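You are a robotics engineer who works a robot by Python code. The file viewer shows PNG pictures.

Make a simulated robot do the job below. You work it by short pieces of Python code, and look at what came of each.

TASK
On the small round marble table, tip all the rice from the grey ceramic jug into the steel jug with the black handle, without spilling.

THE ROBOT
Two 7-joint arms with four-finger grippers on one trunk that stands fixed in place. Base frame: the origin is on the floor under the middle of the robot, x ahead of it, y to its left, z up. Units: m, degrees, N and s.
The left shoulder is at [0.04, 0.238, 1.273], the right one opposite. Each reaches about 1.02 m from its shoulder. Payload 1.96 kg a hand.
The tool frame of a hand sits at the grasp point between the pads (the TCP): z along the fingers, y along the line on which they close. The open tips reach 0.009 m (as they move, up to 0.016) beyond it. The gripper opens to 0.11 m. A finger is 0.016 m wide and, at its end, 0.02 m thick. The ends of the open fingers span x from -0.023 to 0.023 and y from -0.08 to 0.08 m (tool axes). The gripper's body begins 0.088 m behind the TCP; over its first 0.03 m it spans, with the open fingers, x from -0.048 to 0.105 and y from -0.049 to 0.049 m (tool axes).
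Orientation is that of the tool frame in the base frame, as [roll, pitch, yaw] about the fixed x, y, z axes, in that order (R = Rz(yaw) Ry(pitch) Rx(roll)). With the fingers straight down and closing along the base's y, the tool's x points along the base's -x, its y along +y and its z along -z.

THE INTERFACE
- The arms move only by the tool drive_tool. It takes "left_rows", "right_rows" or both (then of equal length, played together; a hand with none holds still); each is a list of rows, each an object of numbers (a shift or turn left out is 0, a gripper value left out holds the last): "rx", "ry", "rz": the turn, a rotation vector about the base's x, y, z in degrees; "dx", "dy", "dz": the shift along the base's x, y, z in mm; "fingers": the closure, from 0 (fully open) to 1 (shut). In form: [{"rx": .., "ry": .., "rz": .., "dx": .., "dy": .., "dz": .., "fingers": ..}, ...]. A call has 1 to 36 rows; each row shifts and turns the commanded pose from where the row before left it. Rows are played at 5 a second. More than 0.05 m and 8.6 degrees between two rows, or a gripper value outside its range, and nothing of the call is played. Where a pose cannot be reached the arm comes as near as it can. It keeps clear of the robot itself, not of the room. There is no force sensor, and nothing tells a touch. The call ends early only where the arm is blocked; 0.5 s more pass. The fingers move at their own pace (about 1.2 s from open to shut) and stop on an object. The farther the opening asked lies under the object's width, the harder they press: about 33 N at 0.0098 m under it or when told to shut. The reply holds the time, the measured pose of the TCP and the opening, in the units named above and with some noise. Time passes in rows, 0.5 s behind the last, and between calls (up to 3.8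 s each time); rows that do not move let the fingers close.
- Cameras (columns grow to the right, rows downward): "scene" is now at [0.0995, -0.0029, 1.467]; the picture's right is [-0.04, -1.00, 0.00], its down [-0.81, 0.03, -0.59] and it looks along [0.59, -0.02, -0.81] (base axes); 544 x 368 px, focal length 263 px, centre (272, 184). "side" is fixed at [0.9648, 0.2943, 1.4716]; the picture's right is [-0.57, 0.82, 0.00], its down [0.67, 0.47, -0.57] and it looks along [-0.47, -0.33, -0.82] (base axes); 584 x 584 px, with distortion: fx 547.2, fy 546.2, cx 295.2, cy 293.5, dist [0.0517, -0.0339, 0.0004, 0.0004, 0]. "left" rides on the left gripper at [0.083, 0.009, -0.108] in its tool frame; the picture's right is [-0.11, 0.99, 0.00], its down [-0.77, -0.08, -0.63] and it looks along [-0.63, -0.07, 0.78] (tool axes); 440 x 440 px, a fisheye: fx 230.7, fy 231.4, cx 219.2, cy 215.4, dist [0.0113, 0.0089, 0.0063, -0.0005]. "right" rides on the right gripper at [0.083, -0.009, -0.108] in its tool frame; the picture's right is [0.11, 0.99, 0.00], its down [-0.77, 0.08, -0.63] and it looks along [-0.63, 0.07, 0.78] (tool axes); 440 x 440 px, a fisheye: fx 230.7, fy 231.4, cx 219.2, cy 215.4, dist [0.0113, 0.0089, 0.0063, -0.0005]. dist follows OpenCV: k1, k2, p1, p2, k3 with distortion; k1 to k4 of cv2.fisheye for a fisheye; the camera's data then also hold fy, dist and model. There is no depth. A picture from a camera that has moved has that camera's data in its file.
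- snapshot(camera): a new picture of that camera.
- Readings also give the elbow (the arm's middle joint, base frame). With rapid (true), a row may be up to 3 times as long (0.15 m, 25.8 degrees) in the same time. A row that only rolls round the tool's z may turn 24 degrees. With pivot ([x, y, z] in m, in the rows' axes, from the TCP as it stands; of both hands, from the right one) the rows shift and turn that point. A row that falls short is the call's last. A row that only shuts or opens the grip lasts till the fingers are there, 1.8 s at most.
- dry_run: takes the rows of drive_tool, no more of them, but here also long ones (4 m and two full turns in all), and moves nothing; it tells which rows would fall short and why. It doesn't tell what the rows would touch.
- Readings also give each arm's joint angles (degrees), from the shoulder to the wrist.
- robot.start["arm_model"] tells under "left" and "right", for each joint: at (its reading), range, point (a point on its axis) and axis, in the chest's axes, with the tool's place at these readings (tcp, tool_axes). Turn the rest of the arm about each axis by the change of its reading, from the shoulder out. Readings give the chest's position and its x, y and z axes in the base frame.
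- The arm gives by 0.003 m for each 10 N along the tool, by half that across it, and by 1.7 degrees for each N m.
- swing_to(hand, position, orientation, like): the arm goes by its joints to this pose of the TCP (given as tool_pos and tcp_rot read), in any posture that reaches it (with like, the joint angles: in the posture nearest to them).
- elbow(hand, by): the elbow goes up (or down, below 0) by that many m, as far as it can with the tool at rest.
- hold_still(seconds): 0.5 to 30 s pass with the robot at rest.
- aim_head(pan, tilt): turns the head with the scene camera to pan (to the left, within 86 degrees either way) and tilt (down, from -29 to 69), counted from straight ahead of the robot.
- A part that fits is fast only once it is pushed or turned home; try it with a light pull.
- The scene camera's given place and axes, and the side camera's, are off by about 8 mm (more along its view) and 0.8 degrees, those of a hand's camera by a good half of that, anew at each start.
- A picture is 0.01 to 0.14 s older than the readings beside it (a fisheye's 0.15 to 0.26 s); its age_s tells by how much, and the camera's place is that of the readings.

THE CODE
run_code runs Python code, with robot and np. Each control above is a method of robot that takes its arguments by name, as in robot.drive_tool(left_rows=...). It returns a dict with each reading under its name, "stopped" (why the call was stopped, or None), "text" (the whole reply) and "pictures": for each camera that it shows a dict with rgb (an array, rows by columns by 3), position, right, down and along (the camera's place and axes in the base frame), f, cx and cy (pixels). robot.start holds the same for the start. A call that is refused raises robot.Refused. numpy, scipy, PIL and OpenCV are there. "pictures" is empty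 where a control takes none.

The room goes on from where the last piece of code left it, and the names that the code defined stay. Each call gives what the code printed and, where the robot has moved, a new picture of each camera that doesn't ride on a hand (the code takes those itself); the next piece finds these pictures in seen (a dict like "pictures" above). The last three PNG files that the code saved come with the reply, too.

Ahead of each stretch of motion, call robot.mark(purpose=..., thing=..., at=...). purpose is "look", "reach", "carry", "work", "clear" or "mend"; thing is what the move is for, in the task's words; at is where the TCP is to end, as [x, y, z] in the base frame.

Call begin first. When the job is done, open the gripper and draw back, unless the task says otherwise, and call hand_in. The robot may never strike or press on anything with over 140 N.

Request:
begin()

```text
The code runs in /workdir/runs/start0.
t: 0.0
left_tool_pos: [0.6085, 0.3157, 1.0203]
left_tcp_rot: [-180.0, 0.0, 179.9]
left_opening: 0.1104
left_joint angles: [71.7, 46.8, -66.1, 97.5, 123.9, -127.1, 92.1]
left_elbow: [0.3511, 0.5351, 1.1825]
right_tool_pos: [0.6554, -0.3075, 0.9666]
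right_tcp_rot: [180.0, -0.1, -179.9]
right_opening: 0.1102
right_joint angles: [95.5, 41.3, -111.7, 85.9, 120.6, -86.0, 68.0]
right_elbow: [0.3948, -0.5046, 1.2975]
chest position: [0.0005, 0.0002, 1.2723]
chest axes: [[1.0, 0.0, 0.0], [0.0, 1.0, 0.0], [0.0, 0.0, 1.0]]
head pan, tilt: [-2.1, 53.8]
at 0 s; pictures: scene, side
```

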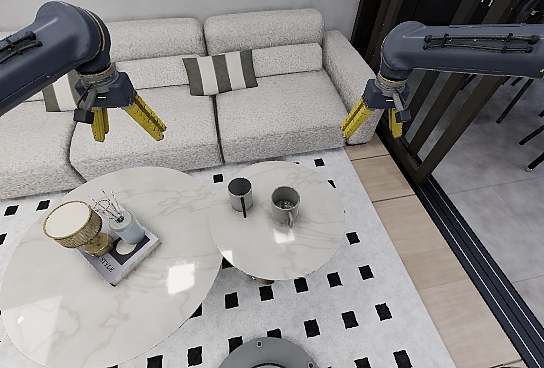

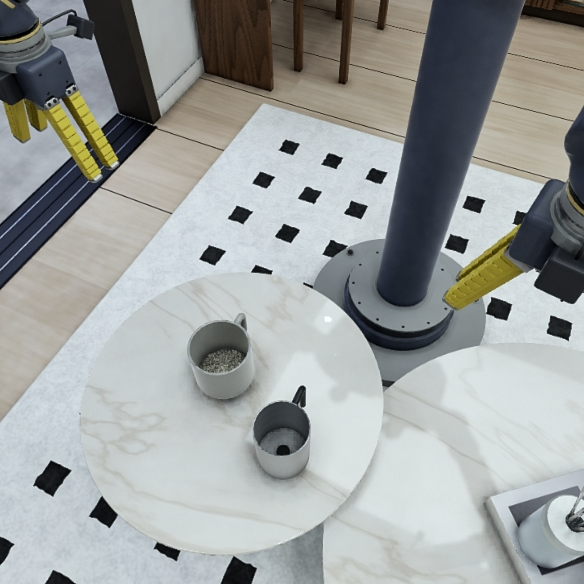

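```python
import numpy as np, cv2, json
from PIL import Image
st=robot.start
print(st.keys())
for k,v in st.items():
    if k not in('pictures','text'): print(k,v)
for k,p in st['pictures'].items():
    print(k,{a:b for a,b in p.items() if a!='rgb'})
def up(rgb,box,s,name):
    im=Image.fromarray(rgb).crop(box); im=im.resize((im.width*s,im.height*s),Image.BICUBIC); im.save(name)
up(st['pictures']['scene']['rgb'],(200,150,360,300),6,'a.png')
up(st['pictures']['side']['rgb'],(165,295,345,495),5,'b.png')
rl=robot.snapshot(camera='left'); rr=robot.snapshot(camera='right')
print(rl['text'])
Image.fromarray(np.hstack([rl['pictures']['left']['rgb'],rr['pictures']['right']['rgb']])).resize((1760,880),Image.BICUBIC).save('c.png')
```

```text
dict_keys(['stopped', 'text', 't', 'left_tool_pos', 'left_tcp_rot', 'left_opening', 'left_joint angles', 'left_elbow', 'right_tool_pos', 'right_tcp_rot', 'right_opening', 'right_joint angles', 'right_elbow', 'chest position', 'chest axes', 'head pan, tilt', 'pictures', 'arm_model'])
stopped None
t 0.0
left_tool_pos [0.6085, 0.3157, 1.0203]
left_tcp_rot [-180.0, 0.0, 179.9]
left_opening 0.1104
left_joint angles [71.7, 46.8, -66.1, 97.5, 123.9, -127.1, 92.1]
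left_elbow [0.3511, 0.5351, 1.1825]
right_tool_pos [0.6554, -0.3075, 0.9666]
right_tcp_rot [180.0, -0.1, -179.9]
right_opening 0.1102
right_joint angles [95.5, 41.3, -111.7, 85.9, 120.6, -86.0, 68.0]
right_elbow [0.3948, -0.5046, 1.2975]
chest position [0.0005, 0.0002, 1.2723]
chest axes [[1.0, 0.0, 0.0], [0.0, 1.0, 0.0], [0.0, 0.0, 1.0]]
head pan, tilt [-2.1, 53.8]
arm_model {'left': {'at': [71.66, 46.77, -66.06, 97.47, 123.9, -127.07, 92.1], 'range': [[-66.0, 170.0], [-23.0, 147.0], [-147.0, 147.0], [2.0, 144.0], [-164.0, 164.0], [-164.0, 164.0], [-172.0, 172.0]], 'point': [[0.04, 0.1611, 0.0], [0.04, 0.2383, 0.0], [0.1263, 0.335, -0.0286], [0.3528, 0.54, -0.0895], [0.4509, 0.4826, -0.0736], [0.6071, 0.3155, -0.0264], [0.6072, 0.3155, -0.0814]], 'axis': [[0.0, -1.0, 0.0], [0.3146, 0.0, 0.9492], [-0.6501, -0.7286, 0.2155], [-0.0069, -0.278, -0.9606], [-0.6688, 0.7154, -0.2022], [-0.8655, 0.0313, 0.4999], [-0.0004, 0.0002, 1.0]], 'slides': [False, False, False, False, False, False, False], 'tcp': [0.6072, 0.3155, -0.2542], 'tool_axes': [[-1.0, -0.0006, -0.0003], [-0.0006, 1.0, -0.0002], [0.0004, -0.0002, -1.0]]}, 'right': {'at': [95.48, 41.26, -111.66, 85.9, 120.59, -85.95, 68.02], 'range': [[-66.0, 170.0], [-23.0, 147.0], [-147.0, 147.0], [2.0, 144.0], [-164.0, 164.0], [-164.0, 164.0], [-172.0, 172.0]], 'point': [[0.04, -0.1611, 0.0], [0.04, -0.2383, 0.0], [0.1394, -0.3259, 0.0095], [0.3925, -0.507, 0.0216], [0.4923, -0.459, -0.0086], [0.6551, -0.3072, -0.0794], [0.6552, -0.3072, -0.1344]], 'axis': [[0.0, -1.0, 0.0], [0.0955, 0.0, -0.9954], [0.7483, -0.6594, 0.0718], [0.1535, 0.2774, 0.9484], [0.6971, 0.6498, -0.3029], [0.8031, -0.3247, -0.4996], [0.0006, -0.0003, -1.0]], 'slides': [False, False, False, False, False, False, False], 'tcp': [0.6553, -0.3073, -0.3072], 'tool_axes':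 [[-1.0, 0.0006, -0.0006], [0.0006, 1.0, -0.0003], [0.0006, -0.0003, -1.0]]}}
scene {'position': array([ 0.0995, -0.0029,  1.467 ]), 'right': array([-0.0367, -0.9993,  0.    ]), 'down': array([-0.8063,  0.0296, -0.5908]), 'along': array([ 0.5904, -0.0217, -0.8068]), 'f': 262.6, 'cx': 272.0, 'cy': 184.0, 'age_s': 0.032}
right {'position': array([ 0.5716, -0.3159,  1.0735]), 'right': array([-1.068e-01,  9.943e-01, -9.000e-04]), 'down': array([0.7714, 0.0835, 0.6308]), 'along': array([ 0.6272,  0.0666, -0.7759]), 'f': 230.7, 'cx': 219.2, 'cy': 215.4, 'fy': 231.4, 'dist': array([ 0.0113,  0.0089,  0.0063, -0.0005]), 'model': 'fisheye', 'age_s': 0.246}
left {'position': array([0.5236, 0.3263, 1.1269]), 'right': array([ 1.065e-01,  9.943e-01, -9.000e-04]), 'down': array([ 0.7715, -0.0821,  0.631 ]), 'along': array([ 0.6273, -0.0679, -0.7758]), 'f': 230.7, 'cx': 219.2, 'cy': 215.4, 'fy': 231.4, 'dist': array([ 0.0113,  0.0089,  0.0063, -0.0005]), 'model': 'fisheye', 'age_s': 0.23}
side {'position': array([0.9648, 0.2943, 1.4716]), 'right': array([-0.573 ,  0.8195,  0.    ]), 'down': array([ 0.6717,  0.4696, -0.573 ]), 'along': array([-0.4696, -0.3283, -0.8196]), 'f': 547.2, 'cx': 295.2, 'cy': 293.5, 'fy': 546.2, 'dist': array([ 0.0517, -0.0339,  0.0004,  0.0004,  0.    ]), 'model': 'radial', 'age_s': 0.043}
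taken
at 0 s; pictures: a.png, b.png, c.png
```

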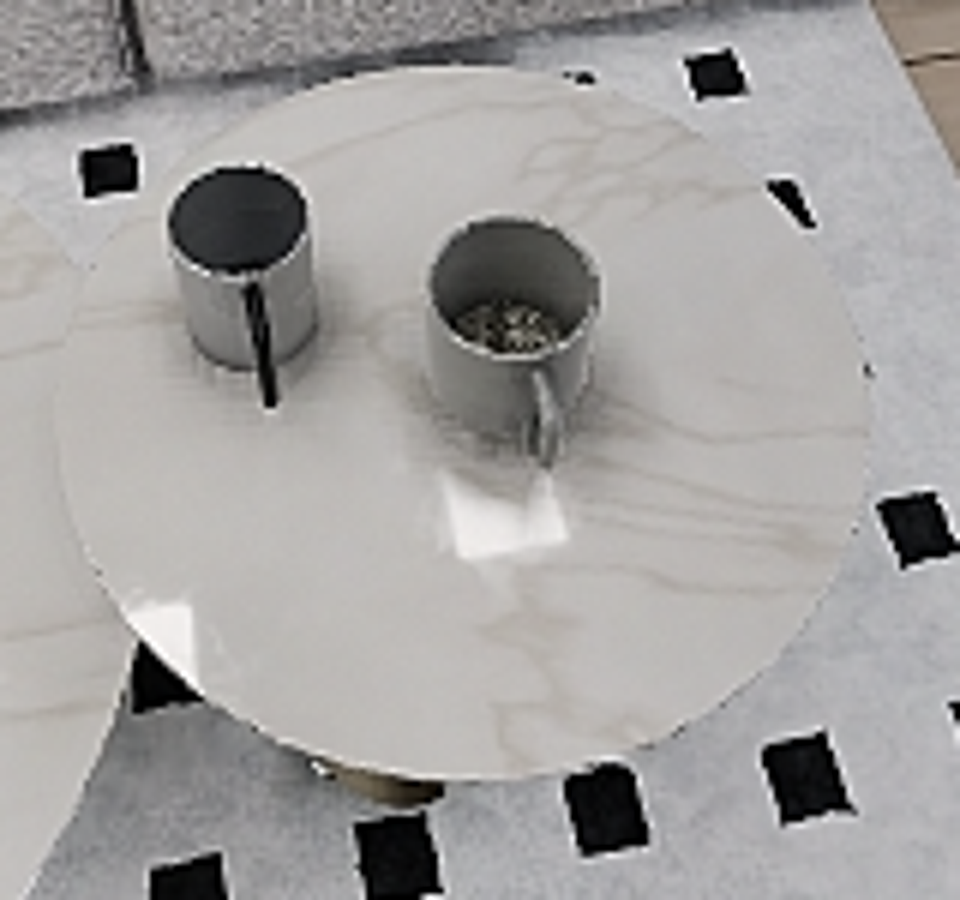

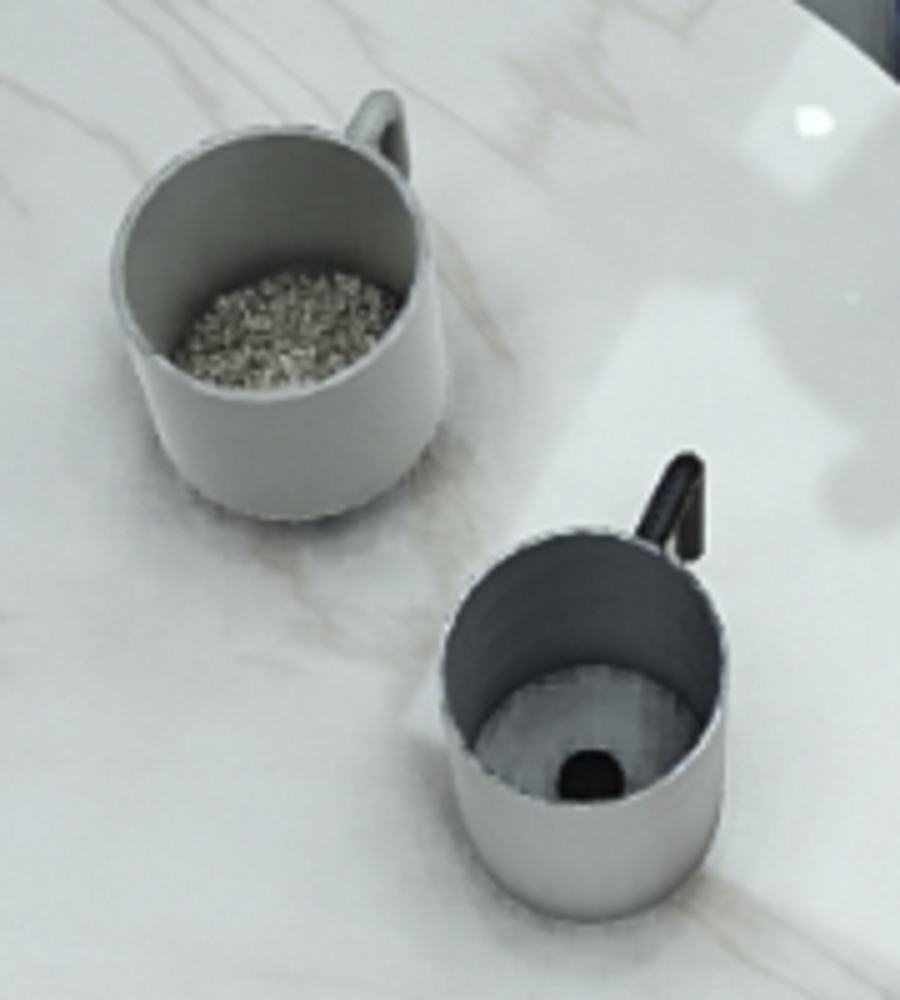

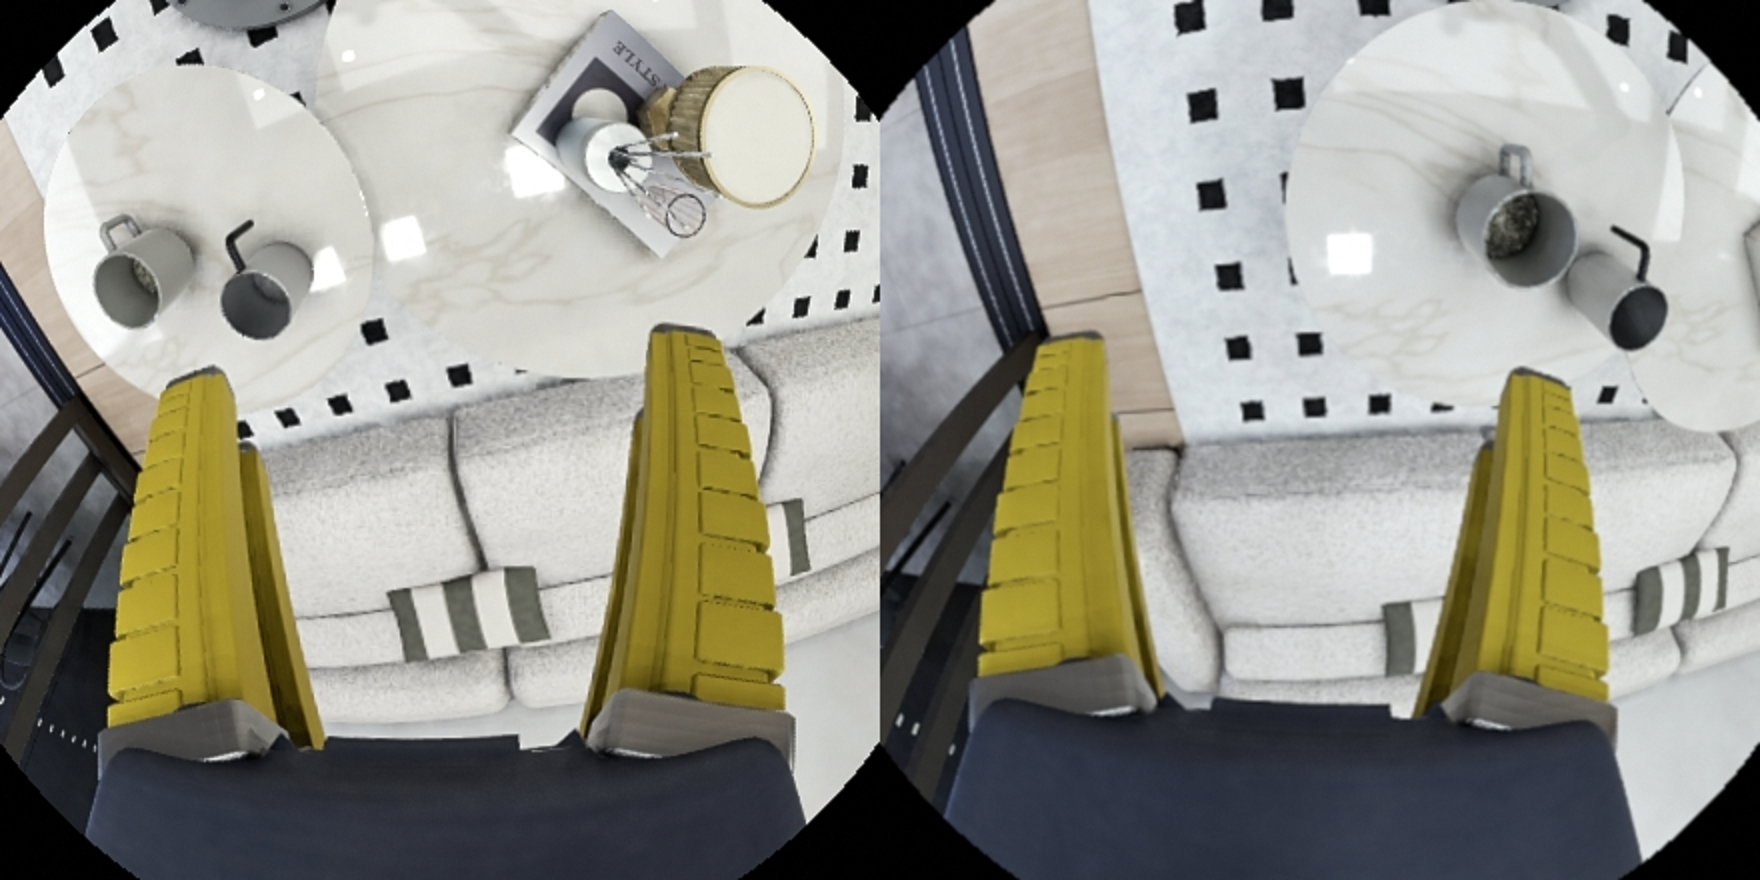

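```python
from scipy.spatial.transform import Rotation as Rot
from scipy.optimize import least_squares
def cam_R(p):
    M=np.array([p['right'],p['down'],p['along']]); u,s,vt=np.linalg.svd(M); return u@vt
def proj(p,X):
    X=np.atleast_2d(X).astype(float); c=(X-p['position'])@cam_R(p).T
    x=c[:,0]/c[:,2]; y=c[:,1]/c[:,2]; m=p.get('model'); fy=p.get('fy',p['f'])
    if m=='fisheye':
        rr=np.hypot(c[:,0],c[:,1]); th=np.arctan2(rr,c[:,2]); k=p['dist']
        td=th*(1+k[0]*th**2+k[1]*th**4+k[2]*th**6+k[3]*th**8)
        x=c[:,0]/rr*td; y=c[:,1]/rr*td
    elif m=='radial':
        k1,k2,p1,p2,k3=p['dist']; r2=x*x+y*y; g=1+k1*r2+k2*r2**2+k3*r2**3
        x,y=x*g+2*p1*x*y+p2*(r2+2*x*x), y*g+p1*(r2+2*y*y)+2*p2*x*y
    return np.c_[p['f']*x+p['cx'],fy*y+p['cy']]
def ray(p,uv):
    uv=np.atleast_2d(uv).astype(float); fy=p.get('fy',p['f']); m=p.get('model')
    K=np.array([[p['f'],0,p['cx']],[0,fy,p['cy']],[0,0,1.]])
    if m=='fisheye':
        x=(uv[:,0]-p['cx'])/p['f']; y=(uv[:,1]-p['cy'])/fy; td=np.hypot(x,y); th=td.copy(); k=p['dist']
        for i in range(30): th=td/(1+k[0]*th**2+k[1]*th**4+k[2]*th**6+k[3]*th**8)
        d=np.c_[x/td*np.sin(th),y/td*np.sin(th),np.cos(th)]
    else:
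        if m=='radial': n=cv2.undistortPoints(uv[:,None,:],K,np.array(p['dist'],float))[:,0]
        else: n=np.c_[(uv[:,0]-p['cx'])/p['f'],(uv[:,1]-p['cy'])/fy]
        d=np.c_[n,np.ones(len(n))]
    d=d@cam_R(p); return d/np.linalg.norm(d,axis=1)[:,None]
def onz(p,uv,z):
    d=ray(p,uv); return p['position']+d*((z-p['position'][2])/d[:,2])[:,None]
def tri(obs):
    A=np.zeros((3,3));b=np.zeros(3)
    for p,uv in obs:
        d=ray(p,uv)[0]; P=np.eye(3)-np.outer(d,d); A+=P;b+=P@p['position']
    X=np.linalg.solve(A,b); return X,[np.round(proj(p,X)[0]-uv,1) for p,uv in obs]
P0={'scene':st['pictures']['scene'],'side':st['pictures']['side'],'left':rl['pictures']['left'],'right':rr['pictures']['right']}
print({k:v['rgb'].shape for k,v in P0.items()})
up(P0['left']['rgb'],(35,90,175,190),8,'a.png')
up(P0['right']['rgb'],(275,60,405,190),8,'b.png')
print(tri([(P0['scene'],(200+514/6-.5,150+287/6-.5)),(P0['side'],(165+271/5-.5,295+263/5-.5))]))
print(tri([(P0['scene'],(200+238/6-.5,150+219/6-.5)),(P0['side'],(165+584/5-.5,295+667/5-.5))]))
```

```text
{'scene': (368, 544, 3), 'side': (584, 584, 3), 'left': (440, 440, 3), 'right': (440, 440, 3)}
(array([ 0.65165829, -0.07999352,  0.62892442]), [array([ 1.7, -0.9]), array([3.9, 1.5])])
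(array([0.70869961, 0.09684471, 0.63198372]), [array([ 1.8, -0.7]), array([4.4, 1.4])])
at 0 s; pictures: a.png, b.png
```

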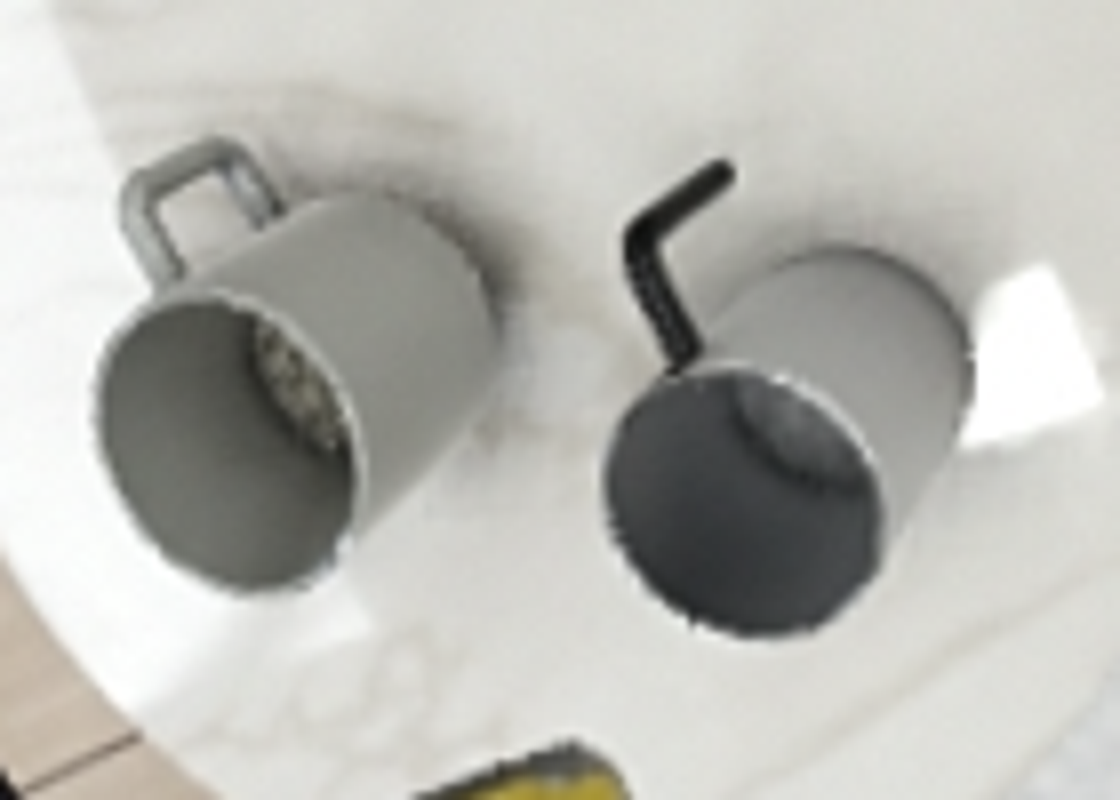

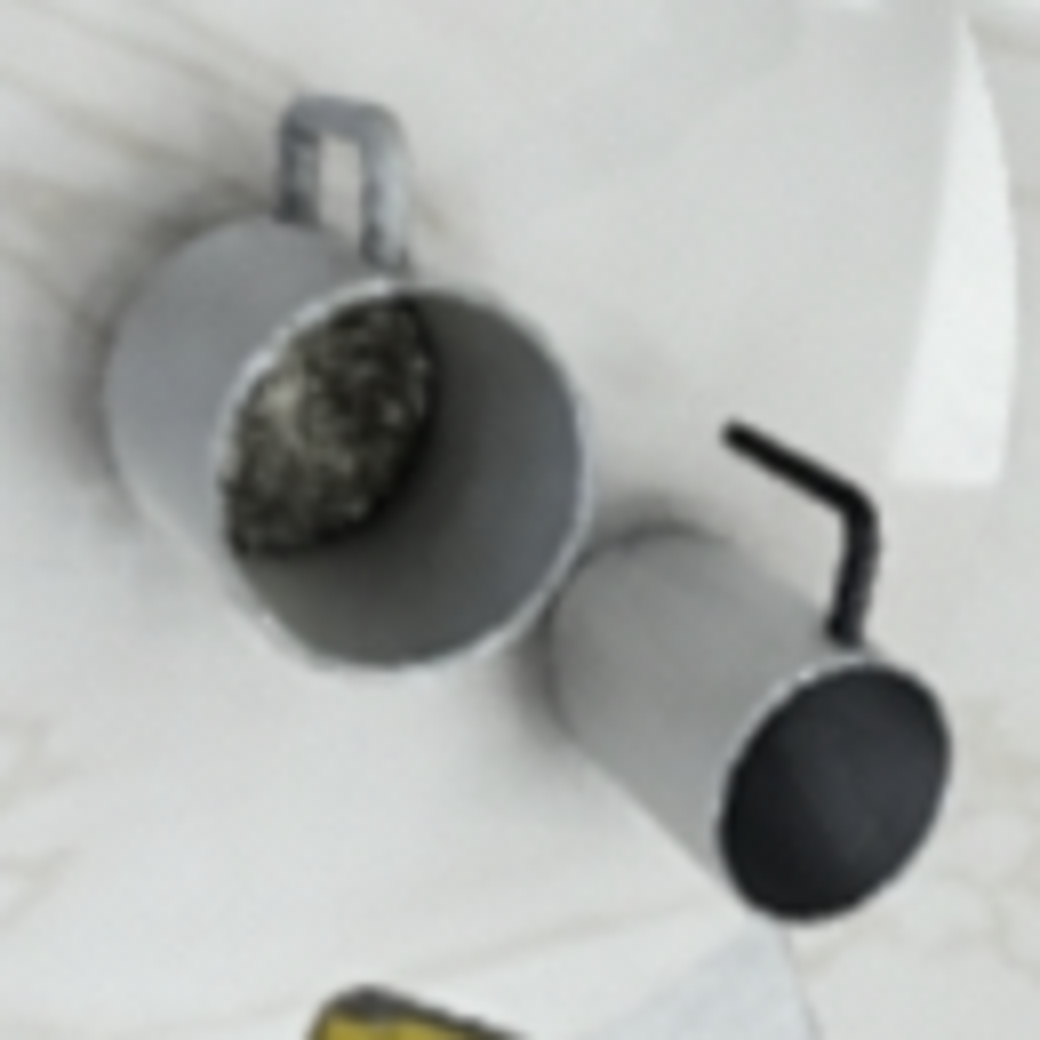

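```python
BOX={'scene':((200,150),6),'side':((165,295),5),'left':((35,90),8),'right':((275,60),8)}
def px(c,pts,box=None):
    o,s=box or BOX[c]; return np.array(o)+np.array(pts,float)/s-(0 if c=='scene' else .5)
rimG={'scene':[(429,290),(598,290),(514,217),(514,357),(453,238),(575,238),(455,338),(574,338)],
 'side':[(117,270),(424,250),(280,130),(265,396),(163,172),(385,168),(165,361),(380,342)],
 'left':[(96,410),(200,294),(300,340),(360,460),(340,550),(250,595),(140,530),(125,330)],
 'right':[(400,285),(588,470),(385,670),(218,470),(270,345),(530,335),(530,605),(265,610)]}
rimS={'scene':[(167,220),(309,215),(238,165),(238,274)],
 'side':[(442,670),(726,665),(585,531),(585,803),(485,572),(685,570),(485,768),(682,765)],
 'left':[(603,490),(735,368),(880,500),(760,638),(835,415),(645,400),(660,598),(850,600)],
 'right':[(860,660),(950,755),(805,922),(718,830),(765,712),(900,868)]}
baseG={'side':[(290,520),(200,495),(400,470),(440,425)],'left':[(380,193),(450,230),(495,310)],'right':[(105,400),(150,280),(250,215)],'scene':[(500,437),(450,415)]}
baseS={'side':[(590,920),(500,885),(680,885)],'left':[(840,250),(930,285),(970,350)],'right':[(660,528),(575,575),(553,650)],'scene':[(245,368),(200,350),(300,350)]}
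tab={'scene':px('scene',[(55,430),(450,65),(872,420),(470,779),(200,695),(750,675),(700,135),(230,125)]),
 'side':np.array([(81,412),(235,271.5),(383,400),(230,554),(130,303),(340,308),(125,517),(335,512)],float),
 'left':np.array([(45,220),(165,65),(374,235),(310,120),(85,110),(100,360)])/2,
 'right':(np.array([(1285,200),(1490,0),(1684,180),(1335,70),(1350,352)])-[880,0])/2}
def adj(p,d):
    q=dict(p); R=Rot.from_rotvec(np.radians(d[3:])).as_matrix()
    q['position']=p['position']+d[:3]
    for k in('right','down','along'): q[k]=R@p[k]
    return q
th=np.linspace(0,2*np.pi,721)
def circ(x,y,z,r): return np.c_[x+r*np.cos(th),y+r*np.sin(th),np.full_like(th,z)]
def cres(p,uv,x,y,z,r):
    X=onz(p,uv,z); v=X[:,:2]-[x,y]; n=np.linalg.norm(v,axis=1)
    Y=np.c_[[x,y]+v/n[:,None]*r,np.full(len(v),z)]
    T=np.c_[-v[:,1],v[:,0],0*n]/n[:,None]
    a=proj(p,Y); t=proj(p,Y+T*1e-4)-a; t/=np.linalg.norm(t,axis=1)[:,None]
    e=uv-a; return e[:,0]*t[:,1]-e[:,1]*t[:,0]
cams=['scene','side','left','right']
pts={'tipS':{'scene':(270,402),'side':(690,552),'left':(722,170),'right':(735,431)},
     'kneeS':{'side':(688,465),'left':(638,245),'right':(862,510)}}
def res(v):
    g=v[0:5]; s=v[5:10]; t=v[10:14]; r=[]
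    for i,c in enumerate(cams):
        d=v[20+6*i:26+6*i]; p=adj(P0[c],d); k=1 if i<2 else .6
        r+=list(d[:3]/(.006*k)*.5)+list(d[3:]/(.55*k)*.5)
        r+=list(cres(p,px(c,rimG[c]),*g[:4]))+list(cres(p,px(c,rimS[c]),*s[:4]))
        r+=list(.7*cres(p,px(c,baseG[c]),g[0],g[1],t[2]+.003,g[4]))+list(.7*cres(p,px(c,baseS[c]),s[0],s[1],t[2]+.002,s[4]))
        r+=list(.5*cres(p,tab[c],*t))
        for j,n in enumerate(pts):
            if c in pts[n]: r+=list(.6*(proj(p,v[14+3*j:17+3*j])[0]-px(c,pts[n][c])))
    return np.array(r)
v0=np.r_[.65,-.08,.63,.055,.055,.71,.097,.63,.045,.045,.65,-.04,.5,.28,.6,.09,.55,.6,.09,.62,np.zeros(24)]
sol=least_squares(res,v0,loss='soft_l1',x_scale='jac'); v=sol.x
np.set_printoptions(precision=4,suppress=True,linewidth=150)
print(v[:5],v[5:10],v[10:14],v[14:20],v[20:].reshape(4,6),np.std(res(v)),sep='\n')
PA={c:adj(P0[c],v[20+6*i:26+6*i]) for i,c in enumerate(cams)}
def overlay(p,box,s,curves,name=None):
    im=np.array(Image.fromarray(p['rgb']).crop(box).resize(((box[2]-box[0])*s,(box[3]-box[1])*s),Image.BICUBIC))
    for C in curves:
        uv=(proj(p,C)-box[:2]+(0.5 if p.get('model') else 0))*s
        if len(uv)==1: cv2.circle(im,tuple(int(a) for a in uv[0]),3,(255,0,0),-1)
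        else: cv2.polylines(im,[np.round(uv*16).astype(np.int32)],False,(255,0,0),1,cv2.LINE_AA,4)
    if name: Image.fromarray(im).save(name)
    return im
cv=[circ(*v[:4]),circ(*v[5:9]),circ(v[0],v[1],v[12]+.003,v[4]),circ(v[5],v[6],v[12]+.002,v[9]),circ(*v[10:14])]
overlay(PA['side'],(165,295,345,495),5,cv,'a.png');overlay(PA['right'],(275,60,405,190),8,cv,'b.png');overlay(PA['left'],(35,90,175,190),8,cv,'c.png');
```

```text
[ 0.6529 -0.0865  0.6335  0.0529  0.0498]
[0.7098 0.0903 0.6346 0.0448 0.0455]
[ 0.6642 -0.0561  0.5156  0.2821]
[0.6249 0.0741 0.541  0.6272 0.0735 0.6161]
[[ 0.0023 -0.0041  0.0001 -0.4546 -0.2808 -0.055 ]
 [ 0.0005 -0.0018 -0.0012  0.192   0.1605  0.172 ]
 [ 0.0021  0.0023 -0.0017  0.3536 -0.1984  0.1492]
 [-0.0033 -0.0002  0.0021  0.3329  0.068   0.011 ]]
0.49132958600184373
at 0 s; pictures: a.png, b.png, c.png
```

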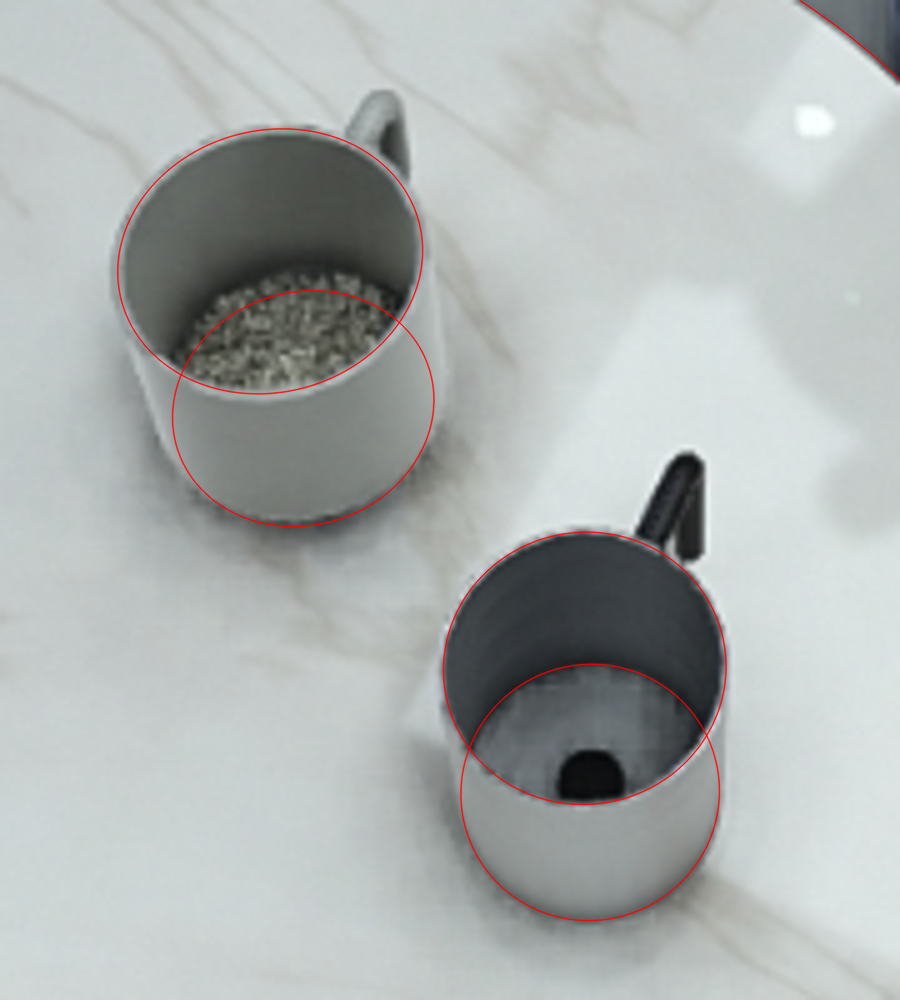

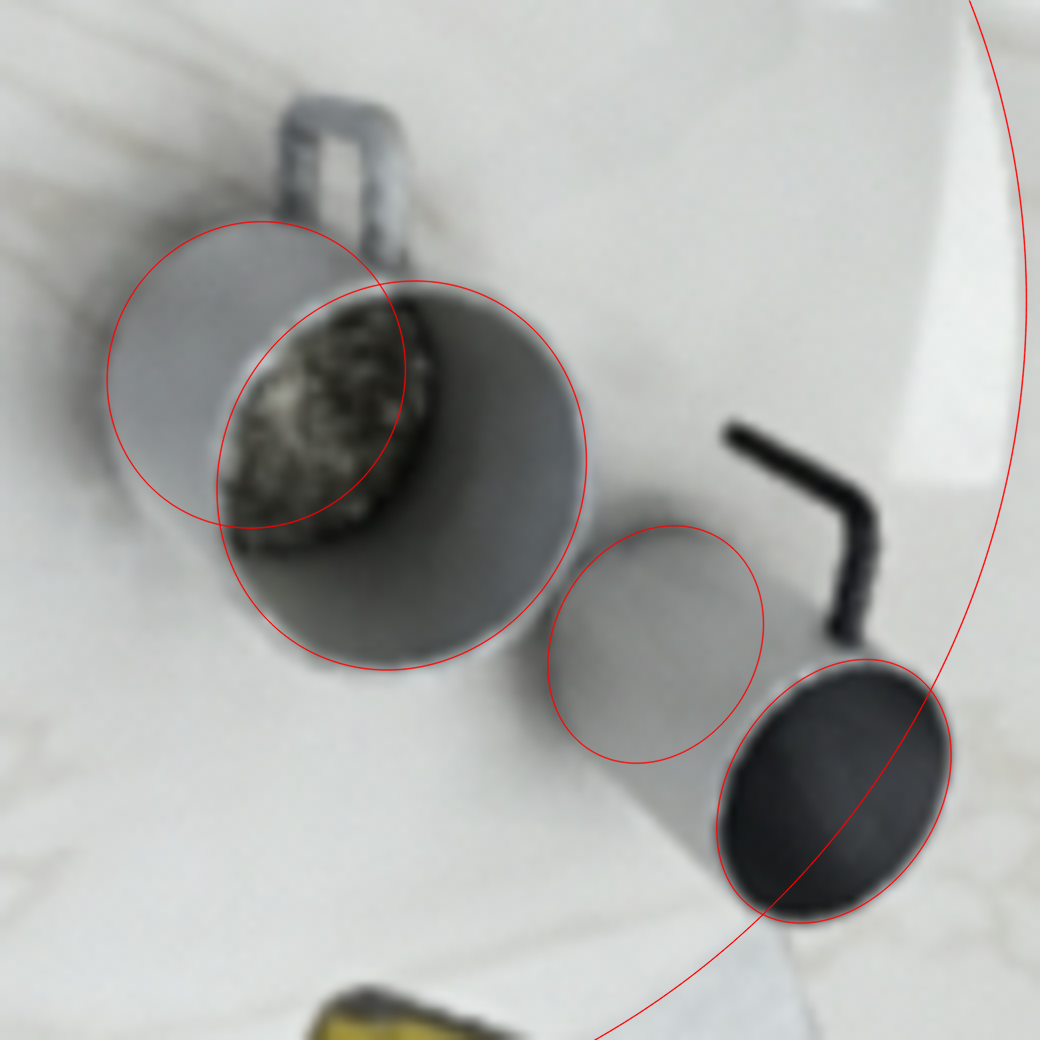

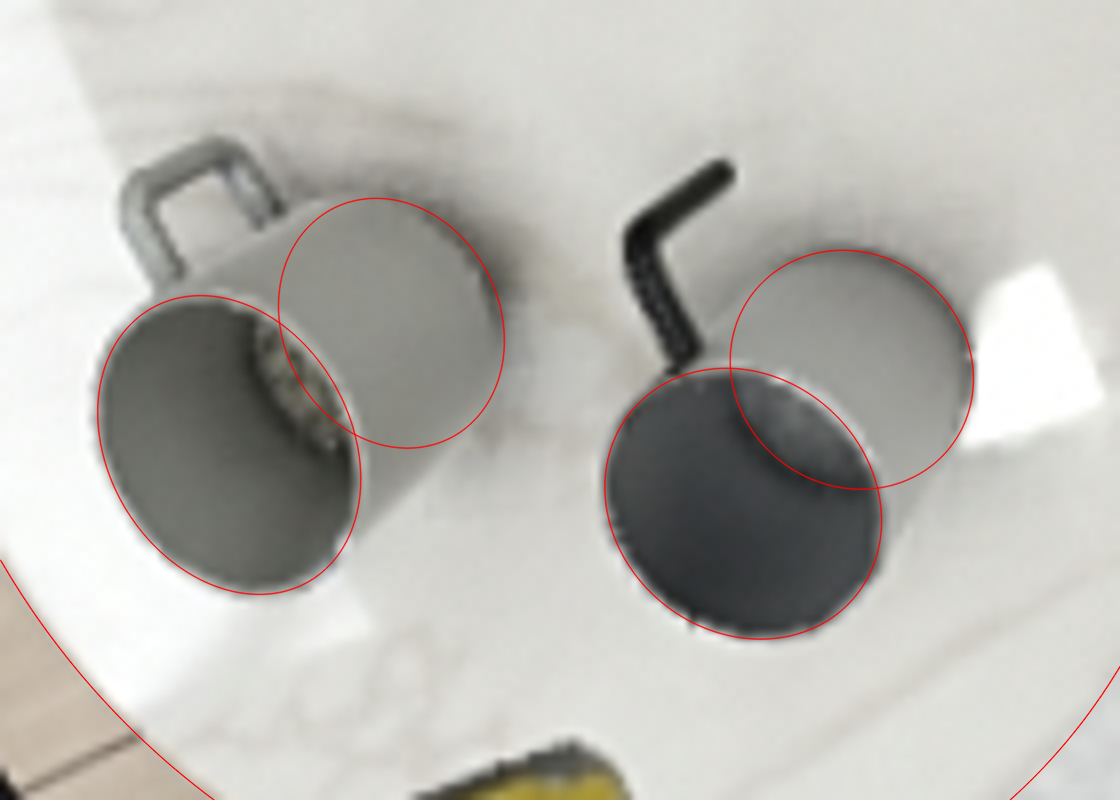

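```python
G=v[:3].copy(); S=v[5:8].copy(); ZT=v[12]
def T(d): 
    X,e=tri([(PA[c],px(c,u)) for c,u in d.items()]); return X,e
for n,d in {'topcorner':{'left':(140,200),'right':(385,130),'side':(382,108)},
            'botcorner':{'left':(218,155),'right':(303,120),'scene':(545,455)},
            'toproot':{'left':(172,280),'right':(385,260)},
            'botroot':{'left':(270,215),'right':(293,215)}}.items():
    X,e=T(d); w=X[:2]-G[:2]; print(n,X,e,np.hypot(*w),np.degrees(np.arctan2(w[1],w[0])))
for z in (.53,.54,.55):
    print(z,cres(PA['side'],px('side',[(300,268),(200,320),(380,285)]),G[0],G[1],z,.0505),cres(PA['right'],px('right',[(435,400),(380,505),(280,555)]),G[0],G[1],z,.0505))
up(P0['side']['rgb'],(180,305,260,405),10,'a.png')
up(P0['scene']['rgb'],(262,180,310,234),18,'b.png')
```

```text
topcorner [ 0.5685 -0.1053  0.6064] [array([ 0. , -0.2]), array([-0.4,  0.6]), array([ 0.5, -0.4])] 0.0865482200540134 -167.42458153831132
botcorner [ 0.5697 -0.106   0.5574] [array([0.3, 0.7]), array([ 0.7, -0.1]), array([0.4, 0.4])] 0.08550715040470006 -166.81029137515833
toproot [ 0.5986 -0.0991  0.6125] [array([0.2, 0.5]), array([ 0.1, -0.7])] 0.055752326019032 -166.9111345595993
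botroot [ 0.5968 -0.1002  0.5474] [array([0.2, 0.5]), array([ 0.1, -0.7])] 0.05776681621984393 -166.2488057219488
0.53 [-1.3891 -0.2462 -1.4815] [-1.8856 -1.6411 -1.9371]
0.54 [1.1585 1.9259 0.457 ] [-0.144   0.2489 -0.5959]
0.55 [3.7414 4.062  2.309 ] [1.6192 2.1904 0.7011]
at 0 s; pictures: a.png, b.png
```

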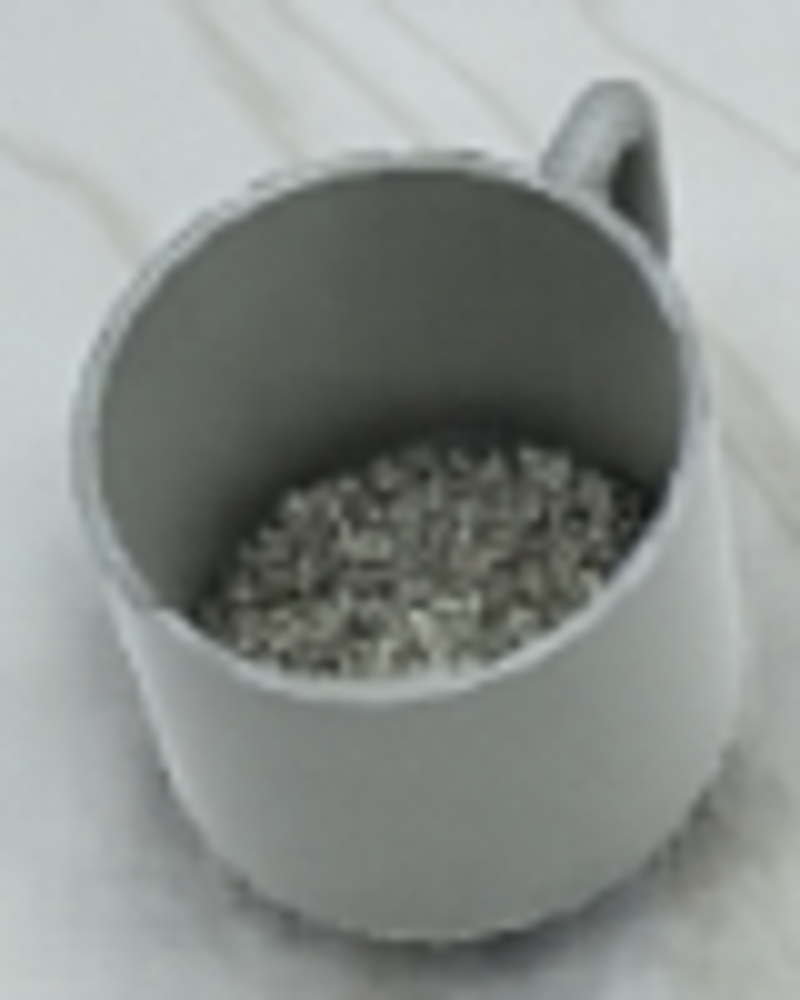

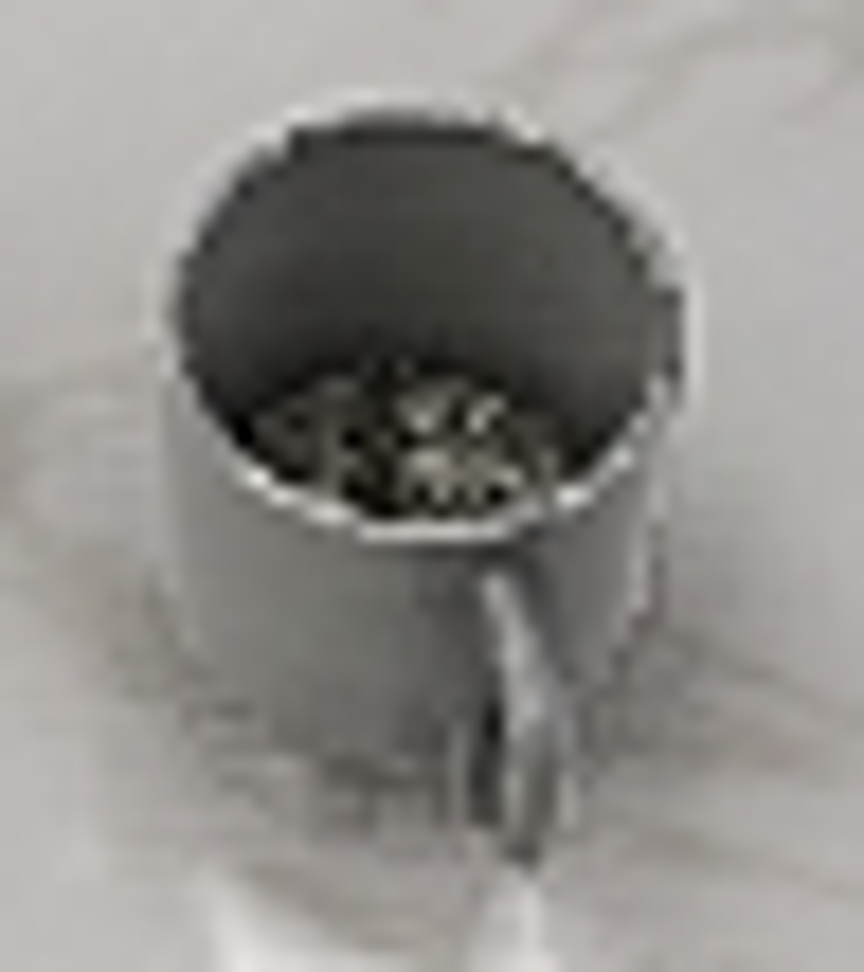

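```python
AM=st['arm_model']; CH=np.array(st['chest position'])
def fk(h,q,full=False):
    m=AM[h]; R=np.eye(3); t=np.zeros(3); P=[];A=[]
    for i in range(7):
        a=np.array(m['axis'][i]);a/=np.linalg.norm(a); p=np.array(m['point'][i])
        P.append(R@p+t+CH);A.append(R@a)
        Ri=Rot.from_rotvec(a*np.radians(q[i]-m['at'][i])).as_matrix()
        t=R@(p-Ri@p)+t; R=R@Ri
    X=R@np.array(m['tcp'])+t+CH; Rt=R@np.array(m['tool_axes']).T
    return (X,Rt,np.array(P),np.array(A)) if full else (X,Rt)
for h in('left','right'):
    X,R,P,A=fk(h,AM[h]['at'],True); print(h,X,np.round(np.degrees(np.arccos(np.sum(A[1:]*A[:-1],1)))),np.linalg.norm(P[5]-P[1]),np.linalg.norm(X-P[5]))
    for e in (2,10,20,30,45,60):
        q=np.array(AM[h]['at']);q[3]=e; P=fk(h,q,True)[2]; print(e,np.linalg.norm(P[5]-P[1]).round(3),end='; ')
    print()
def Rz(a): return Rot.from_euler('z',a,degrees=True).as_matrix()
def Ry(a): return Rot.from_euler('y',a,degrees=True).as_matrix()
def Rx(a): return Rot.from_euler('x',a,degrees=True).as_matrix()
# jug frame: origin rim centre, x away from handle, z up
def grasp(p0,up=True,r=.082,dz=-.052):
    z=np.array([np.cos(np.radians(p0)),0,-np.sin(np.radians(p0))]); x=np.array([np.sin(np.radians(p0)),0,np.cos(np.radians(p0))])*(1 if up else -1)
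    return np.array([-r,0,dz]),np.c_[x,np.cross(z,x),z]
def pourpose(g,theta,psi,phi,lip):
    Rj=Rz(psi)@Ry(theta)@Rz(-phi); l=Rz(phi)@np.array([.053,0,0])
    return lip+Rj@(g[0]-l),Rj@g[1]
SH={'left':np.array([.04,.238,1.273]),'right':np.array([.04,-.238,1.273])}
for h in SH:
  for p0 in(10,20,30):
    g=grasp(p0); X=G+Rz(13)@g[0]; R=Rz(13)@g[1]
    print(h,p0,'grasp',np.linalg.norm(X-R[:,2]*.228-SH[h]).round(3))
    for phi in(0,20,30,45,60,90):
        best=min((max(np.linalg.norm((lambda X,R:X-R[:,2]*.228)(*pourpose(g,t,psi,phi,S+[0,0,.015]))-SH[h]) for t in(60,75,90,105,120,130)),psi) for psi in range(40,170,5))
        print('   phi',phi,np.round(best,3))
```

```text
left [0.6077 0.3157 1.0181] [90. 90. 90. 90. 60. 60.] 0.5729390979851174 0.2278000219490771
2 0.787; 10 0.789; 20 0.786; 30 0.777; 45 0.752; 60 0.715; 
right [ 0.6558 -0.3071  0.9651] [90. 90. 90. 90. 60. 60.] 0.6240188939447266 0.22780010974536427
2 0.787; 10 0.789; 20 0.786; 30 0.777; 45 0.752; 60 0.715; 
left 10 grasp 0.824
   phi 0 [ 0.789 80.   ]
   phi 20 [ 0.704 80.   ]
   phi 30 [ 0.67 80.  ]
   phi 45 [ 0.638 80.   ]
   phi 60 [ 0.633 80.   ]
   phi 90 [ 0.695 70.   ]
left 20 grasp 0.797
   phi 0 [ 0.791 85.   ]
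   phi 20 [ 0.711 85.   ]
   phi 30 [ 0.68 85.  ]
   phi 45 [ 0.651 85.   ]
   phi 60 [ 0.642 90.   ]
   phi 90 [ 0.713 90.   ]
left 30 grasp 0.774
   phi 0 [ 0.789 95.   ]
   phi 20 [ 0.714 95.   ]
   phi 30 [ 0.684 95.   ]
   phi 45 [ 0.656 95.   ]
   phi 60 [  0.654 100.   ]
   phi 90 [ 0.737 95.   ]
right 10 grasp 0.728
   phi 0 [  0.845 120.   ]
   phi 20 [  0.758 120.   ]
   phi 30 [  0.723 120.   ]
   phi 45 [  0.688 120.   ]
   phi 60 [  0.677 115.   ]
   phi 90 [  0.729 110.   ]
right 20 grasp 0.699
   phi 0 [  0.842 125.   ]
   phi 20 [  0.759 125.   ]
   phi 30 [  0.725 125.   ]
   phi 45 [  0.69 125.  ]
   phi 60 [  0.684 125.   ]
   phi 90 [  0.747 125.   ]
right 30 grasp 0.676
   phi 0 [  0.838 130.   ]
   phi 20 [  0.76 130.  ]
   phi 30 [  0.732 130.   ]
   phi 45 [  0.705 135.   ]
   phi 60 [  0.697 135.   ]
   phi 90 [  0.771 130.   ]
at 0 s; pictures: none, as the robot has not moved
```

```python
from scipy.spatial.transform import Slerp
RG=np.array(AM['right']['range'])
def ik(q,X,R,h='right',it=60):
    q=np.array(q,float)
    for i in range(it):
        x,r,P,A=fk(h,q,True); e=np.r_[X-x,.25*Rot.from_matrix(R@r.T).as_rotvec()]
        if np.linalg.norm(e)<2e-4: break
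        J=np.vstack([np.cross(A,x-P).T,.25*A.T]); n=np.linalg.norm(e)
        if n>.08: e=e*.08/n
        q=np.clip(q+np.degrees(J.T@np.linalg.solve(J@J.T+1e-4*np.eye(6),e)),RG[:,0],RG[:,1])
    return q,np.linalg.norm(e)
def interp(A,B,n):
    sl=Slerp([0,1],Rot.from_matrix([A[1],B[1]]))
    return [(A[0]+(B[0]-A[0])*s,sl(s).as_matrix()) for s in np.linspace(0,1,n+1)[1:]]
def follow(q,path):
    Q=[];E=[]
    for X,R in path:
        q,e=ik(q,X,R);Q.append(q);E.append(e)
    return np.array(Q),max(E)
rng=np.random.default_rng(0); q0=np.array(AM['right']['at'])
np.set_printoptions(precision=3)
for upc in(True,False):
    g=grasp(20,upc); Gp=(G+Rz(13)@g[0],Rz(13)@g[1]); lift=(Gp[0]+[0,0,.08],Gp[1])
    pp=[pourpose(g,t,120,30,S+[0,0,.015+max(0,90-t)*.0008]) for t in range(50,131,5)]
    path=interp(Gp,lift,2)+interp(lift,pp[0],12)+pp
    sols=[]
    for k in range(14):
        s=q0.copy(); s[4:]=rng.uniform(-160,160,3); q,e=ik(s,*Gp)
        if e<3e-4 and not any(np.abs(q-a)[4:].max()<40 for a in sols):
            sols.append(q); Q,E=follow(q,path); print(upc,'grasp',q.round(),'err',round(E,4),'elbow',fk('right',q,True)[2][3]); print(Q[[7,13,18,22,26,30]].round())
```

```text
True grasp [ 31.  21. -97.  66. -41. -60. -36.] err 0.08 elbow [ 0.257 -0.368  0.907]
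[[  64.   26. -120.   81.  -21.  -31.  -81.]
 [  81.    8. -140.   58.  -30.   16. -102.]
 [ 101.  -12. -147.   79.   -6.   -7.  -88.]
 [  88.   -9. -147.   73.   68.  -50. -165.]
 [  83.  -19. -147.   68.   76.  -77. -161.]
 [  67.  -23. -137.   51.   71. -106. -166.]]
True grasp [  0.  -1. -13.  66.   5.   5. 172.] err 0.0002 elbow [ 0.073 -0.224  0.83 ]
[[  24.   22.  -47.   81.   40.  -34.  165.]
 [  55.   16.  -73.   58.   86.  -55.  123.]
 [  58.   15.  -83.   70.   62.  -65.  152.]
 [  59.    7.  -89.   73.   49.  -85.  168.]
 [  53.   -3.  -87.   68.   38. -106.  172.]
 [  47.  -15.  -91.   51.   24. -114.  172.]]
True grasp [  39.   19. -113.   66.  112.   69.  116.] err 0.08 elbow [ 0.299 -0.356  0.931]
[[  67.   24. -127.   81.  140.   34.   91.]
 [  80.    9. -138.   58.  151.  -17.   92.]
 [ 101.  -12. -147.   80.  164.    8.   92.]
 [ 117.  -23. -147.   94.  164.   23.   89.]
 [  61.   -3. -101.   68.  164.  103.  -64.]
 [  59.  -17. -115.   51.  156.  114.  -69.]]
False grasp [ 15.  18. -62.  66. -65. -38. 126.] err 0.08 elbow [ 0.166 -0.35   0.862]
[[  51.   30.  -98.   81.   -5.  -25.   64.]
 [  83.    6. -147.   58.   -8.   15.   63.]
 [ 101.  -12. -147.   79.   -1.   -7.   86.]
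 [  88.   -9. -147.   73.   68.  -50.   15.]
 [  83.  -19. -147.   68.   76.  -77.   19.]
 [  67.  -23. -137.   51.   71. -106.   14.]]
False grasp [   0.   -0.  -14.   66. -164.   -5.  167.] err 0.0529 elbow [ 0.074 -0.227  0.83 ]
[[  19.   17.  -37.   81. -155.   39.  133.]
 [  51.   15.  -64.   58. -130.   60.   90.]
 [  55.   14.  -76.   70. -158.   69.  111.]
 [  71.    5. -111.   73. -164.   75.  137.]
 [  77.  -11. -131.   68. -164.   89.  142.]
 [  71.  -23. -146.   52. -164.  102.  133.]]
False grasp [ -0.  -2. -11.  66. -18.   5.  13.] err 0.0015 elbow [ 0.071 -0.216  0.83 ]
[[  33.   28.  -66.   81.   26.  -27.   10.]
 [  72.   15. -115.   58.  114.  -29.  -63.]
 [  87.    2. -143.   70.   71.  -26.   -3.]
 [  88.   -8. -146.   73.   68.  -51.   15.]
 [  83.  -19. -147.   68.   76.  -77.   19.]
 [  67.  -23. -137.   51.   71. -106.   14.]]
False grasp [  45.   16. -127.   66.  117.   76.  -60.] err 0.0015 elbow [ 0.33  -0.336  0.95 ]
[[  72.   19. -139.   81.  135.   40.  -77.]
 [  78.   11. -130.   58.  134.  -21.  -76.]
 [  88.    1. -146.   70.   70.  -23.   -1.]
 [  88.   -9. -147.   73.   68.  -50.   15.]
 [  83.  -19. -147.   68.   76.  -77.   19.]
 [  67.  -23. -137.   51.   71. -106.   14.]]
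False grasp [  45.   16. -127.   66.  -20.  -76.  163.] err 0.0529 elbow [ 0.331 -0.335  0.951]
[[  75.   15. -147.   81.  -25.  -44.  134.]
 [  75.   13. -122.   58.  -70.   25.  100.]
 [  88.    0. -147.   70. -121.   23.  168.]
 [  88.   -9. -147.   73. -138.   50.  169.]
 [  83.  -19. -147.   68. -147.   77.  156.]
 [  71.  -23. -146.   52. -164.  102.  133.]]
at 0 s; pictures: none, as the robot has not moved
```

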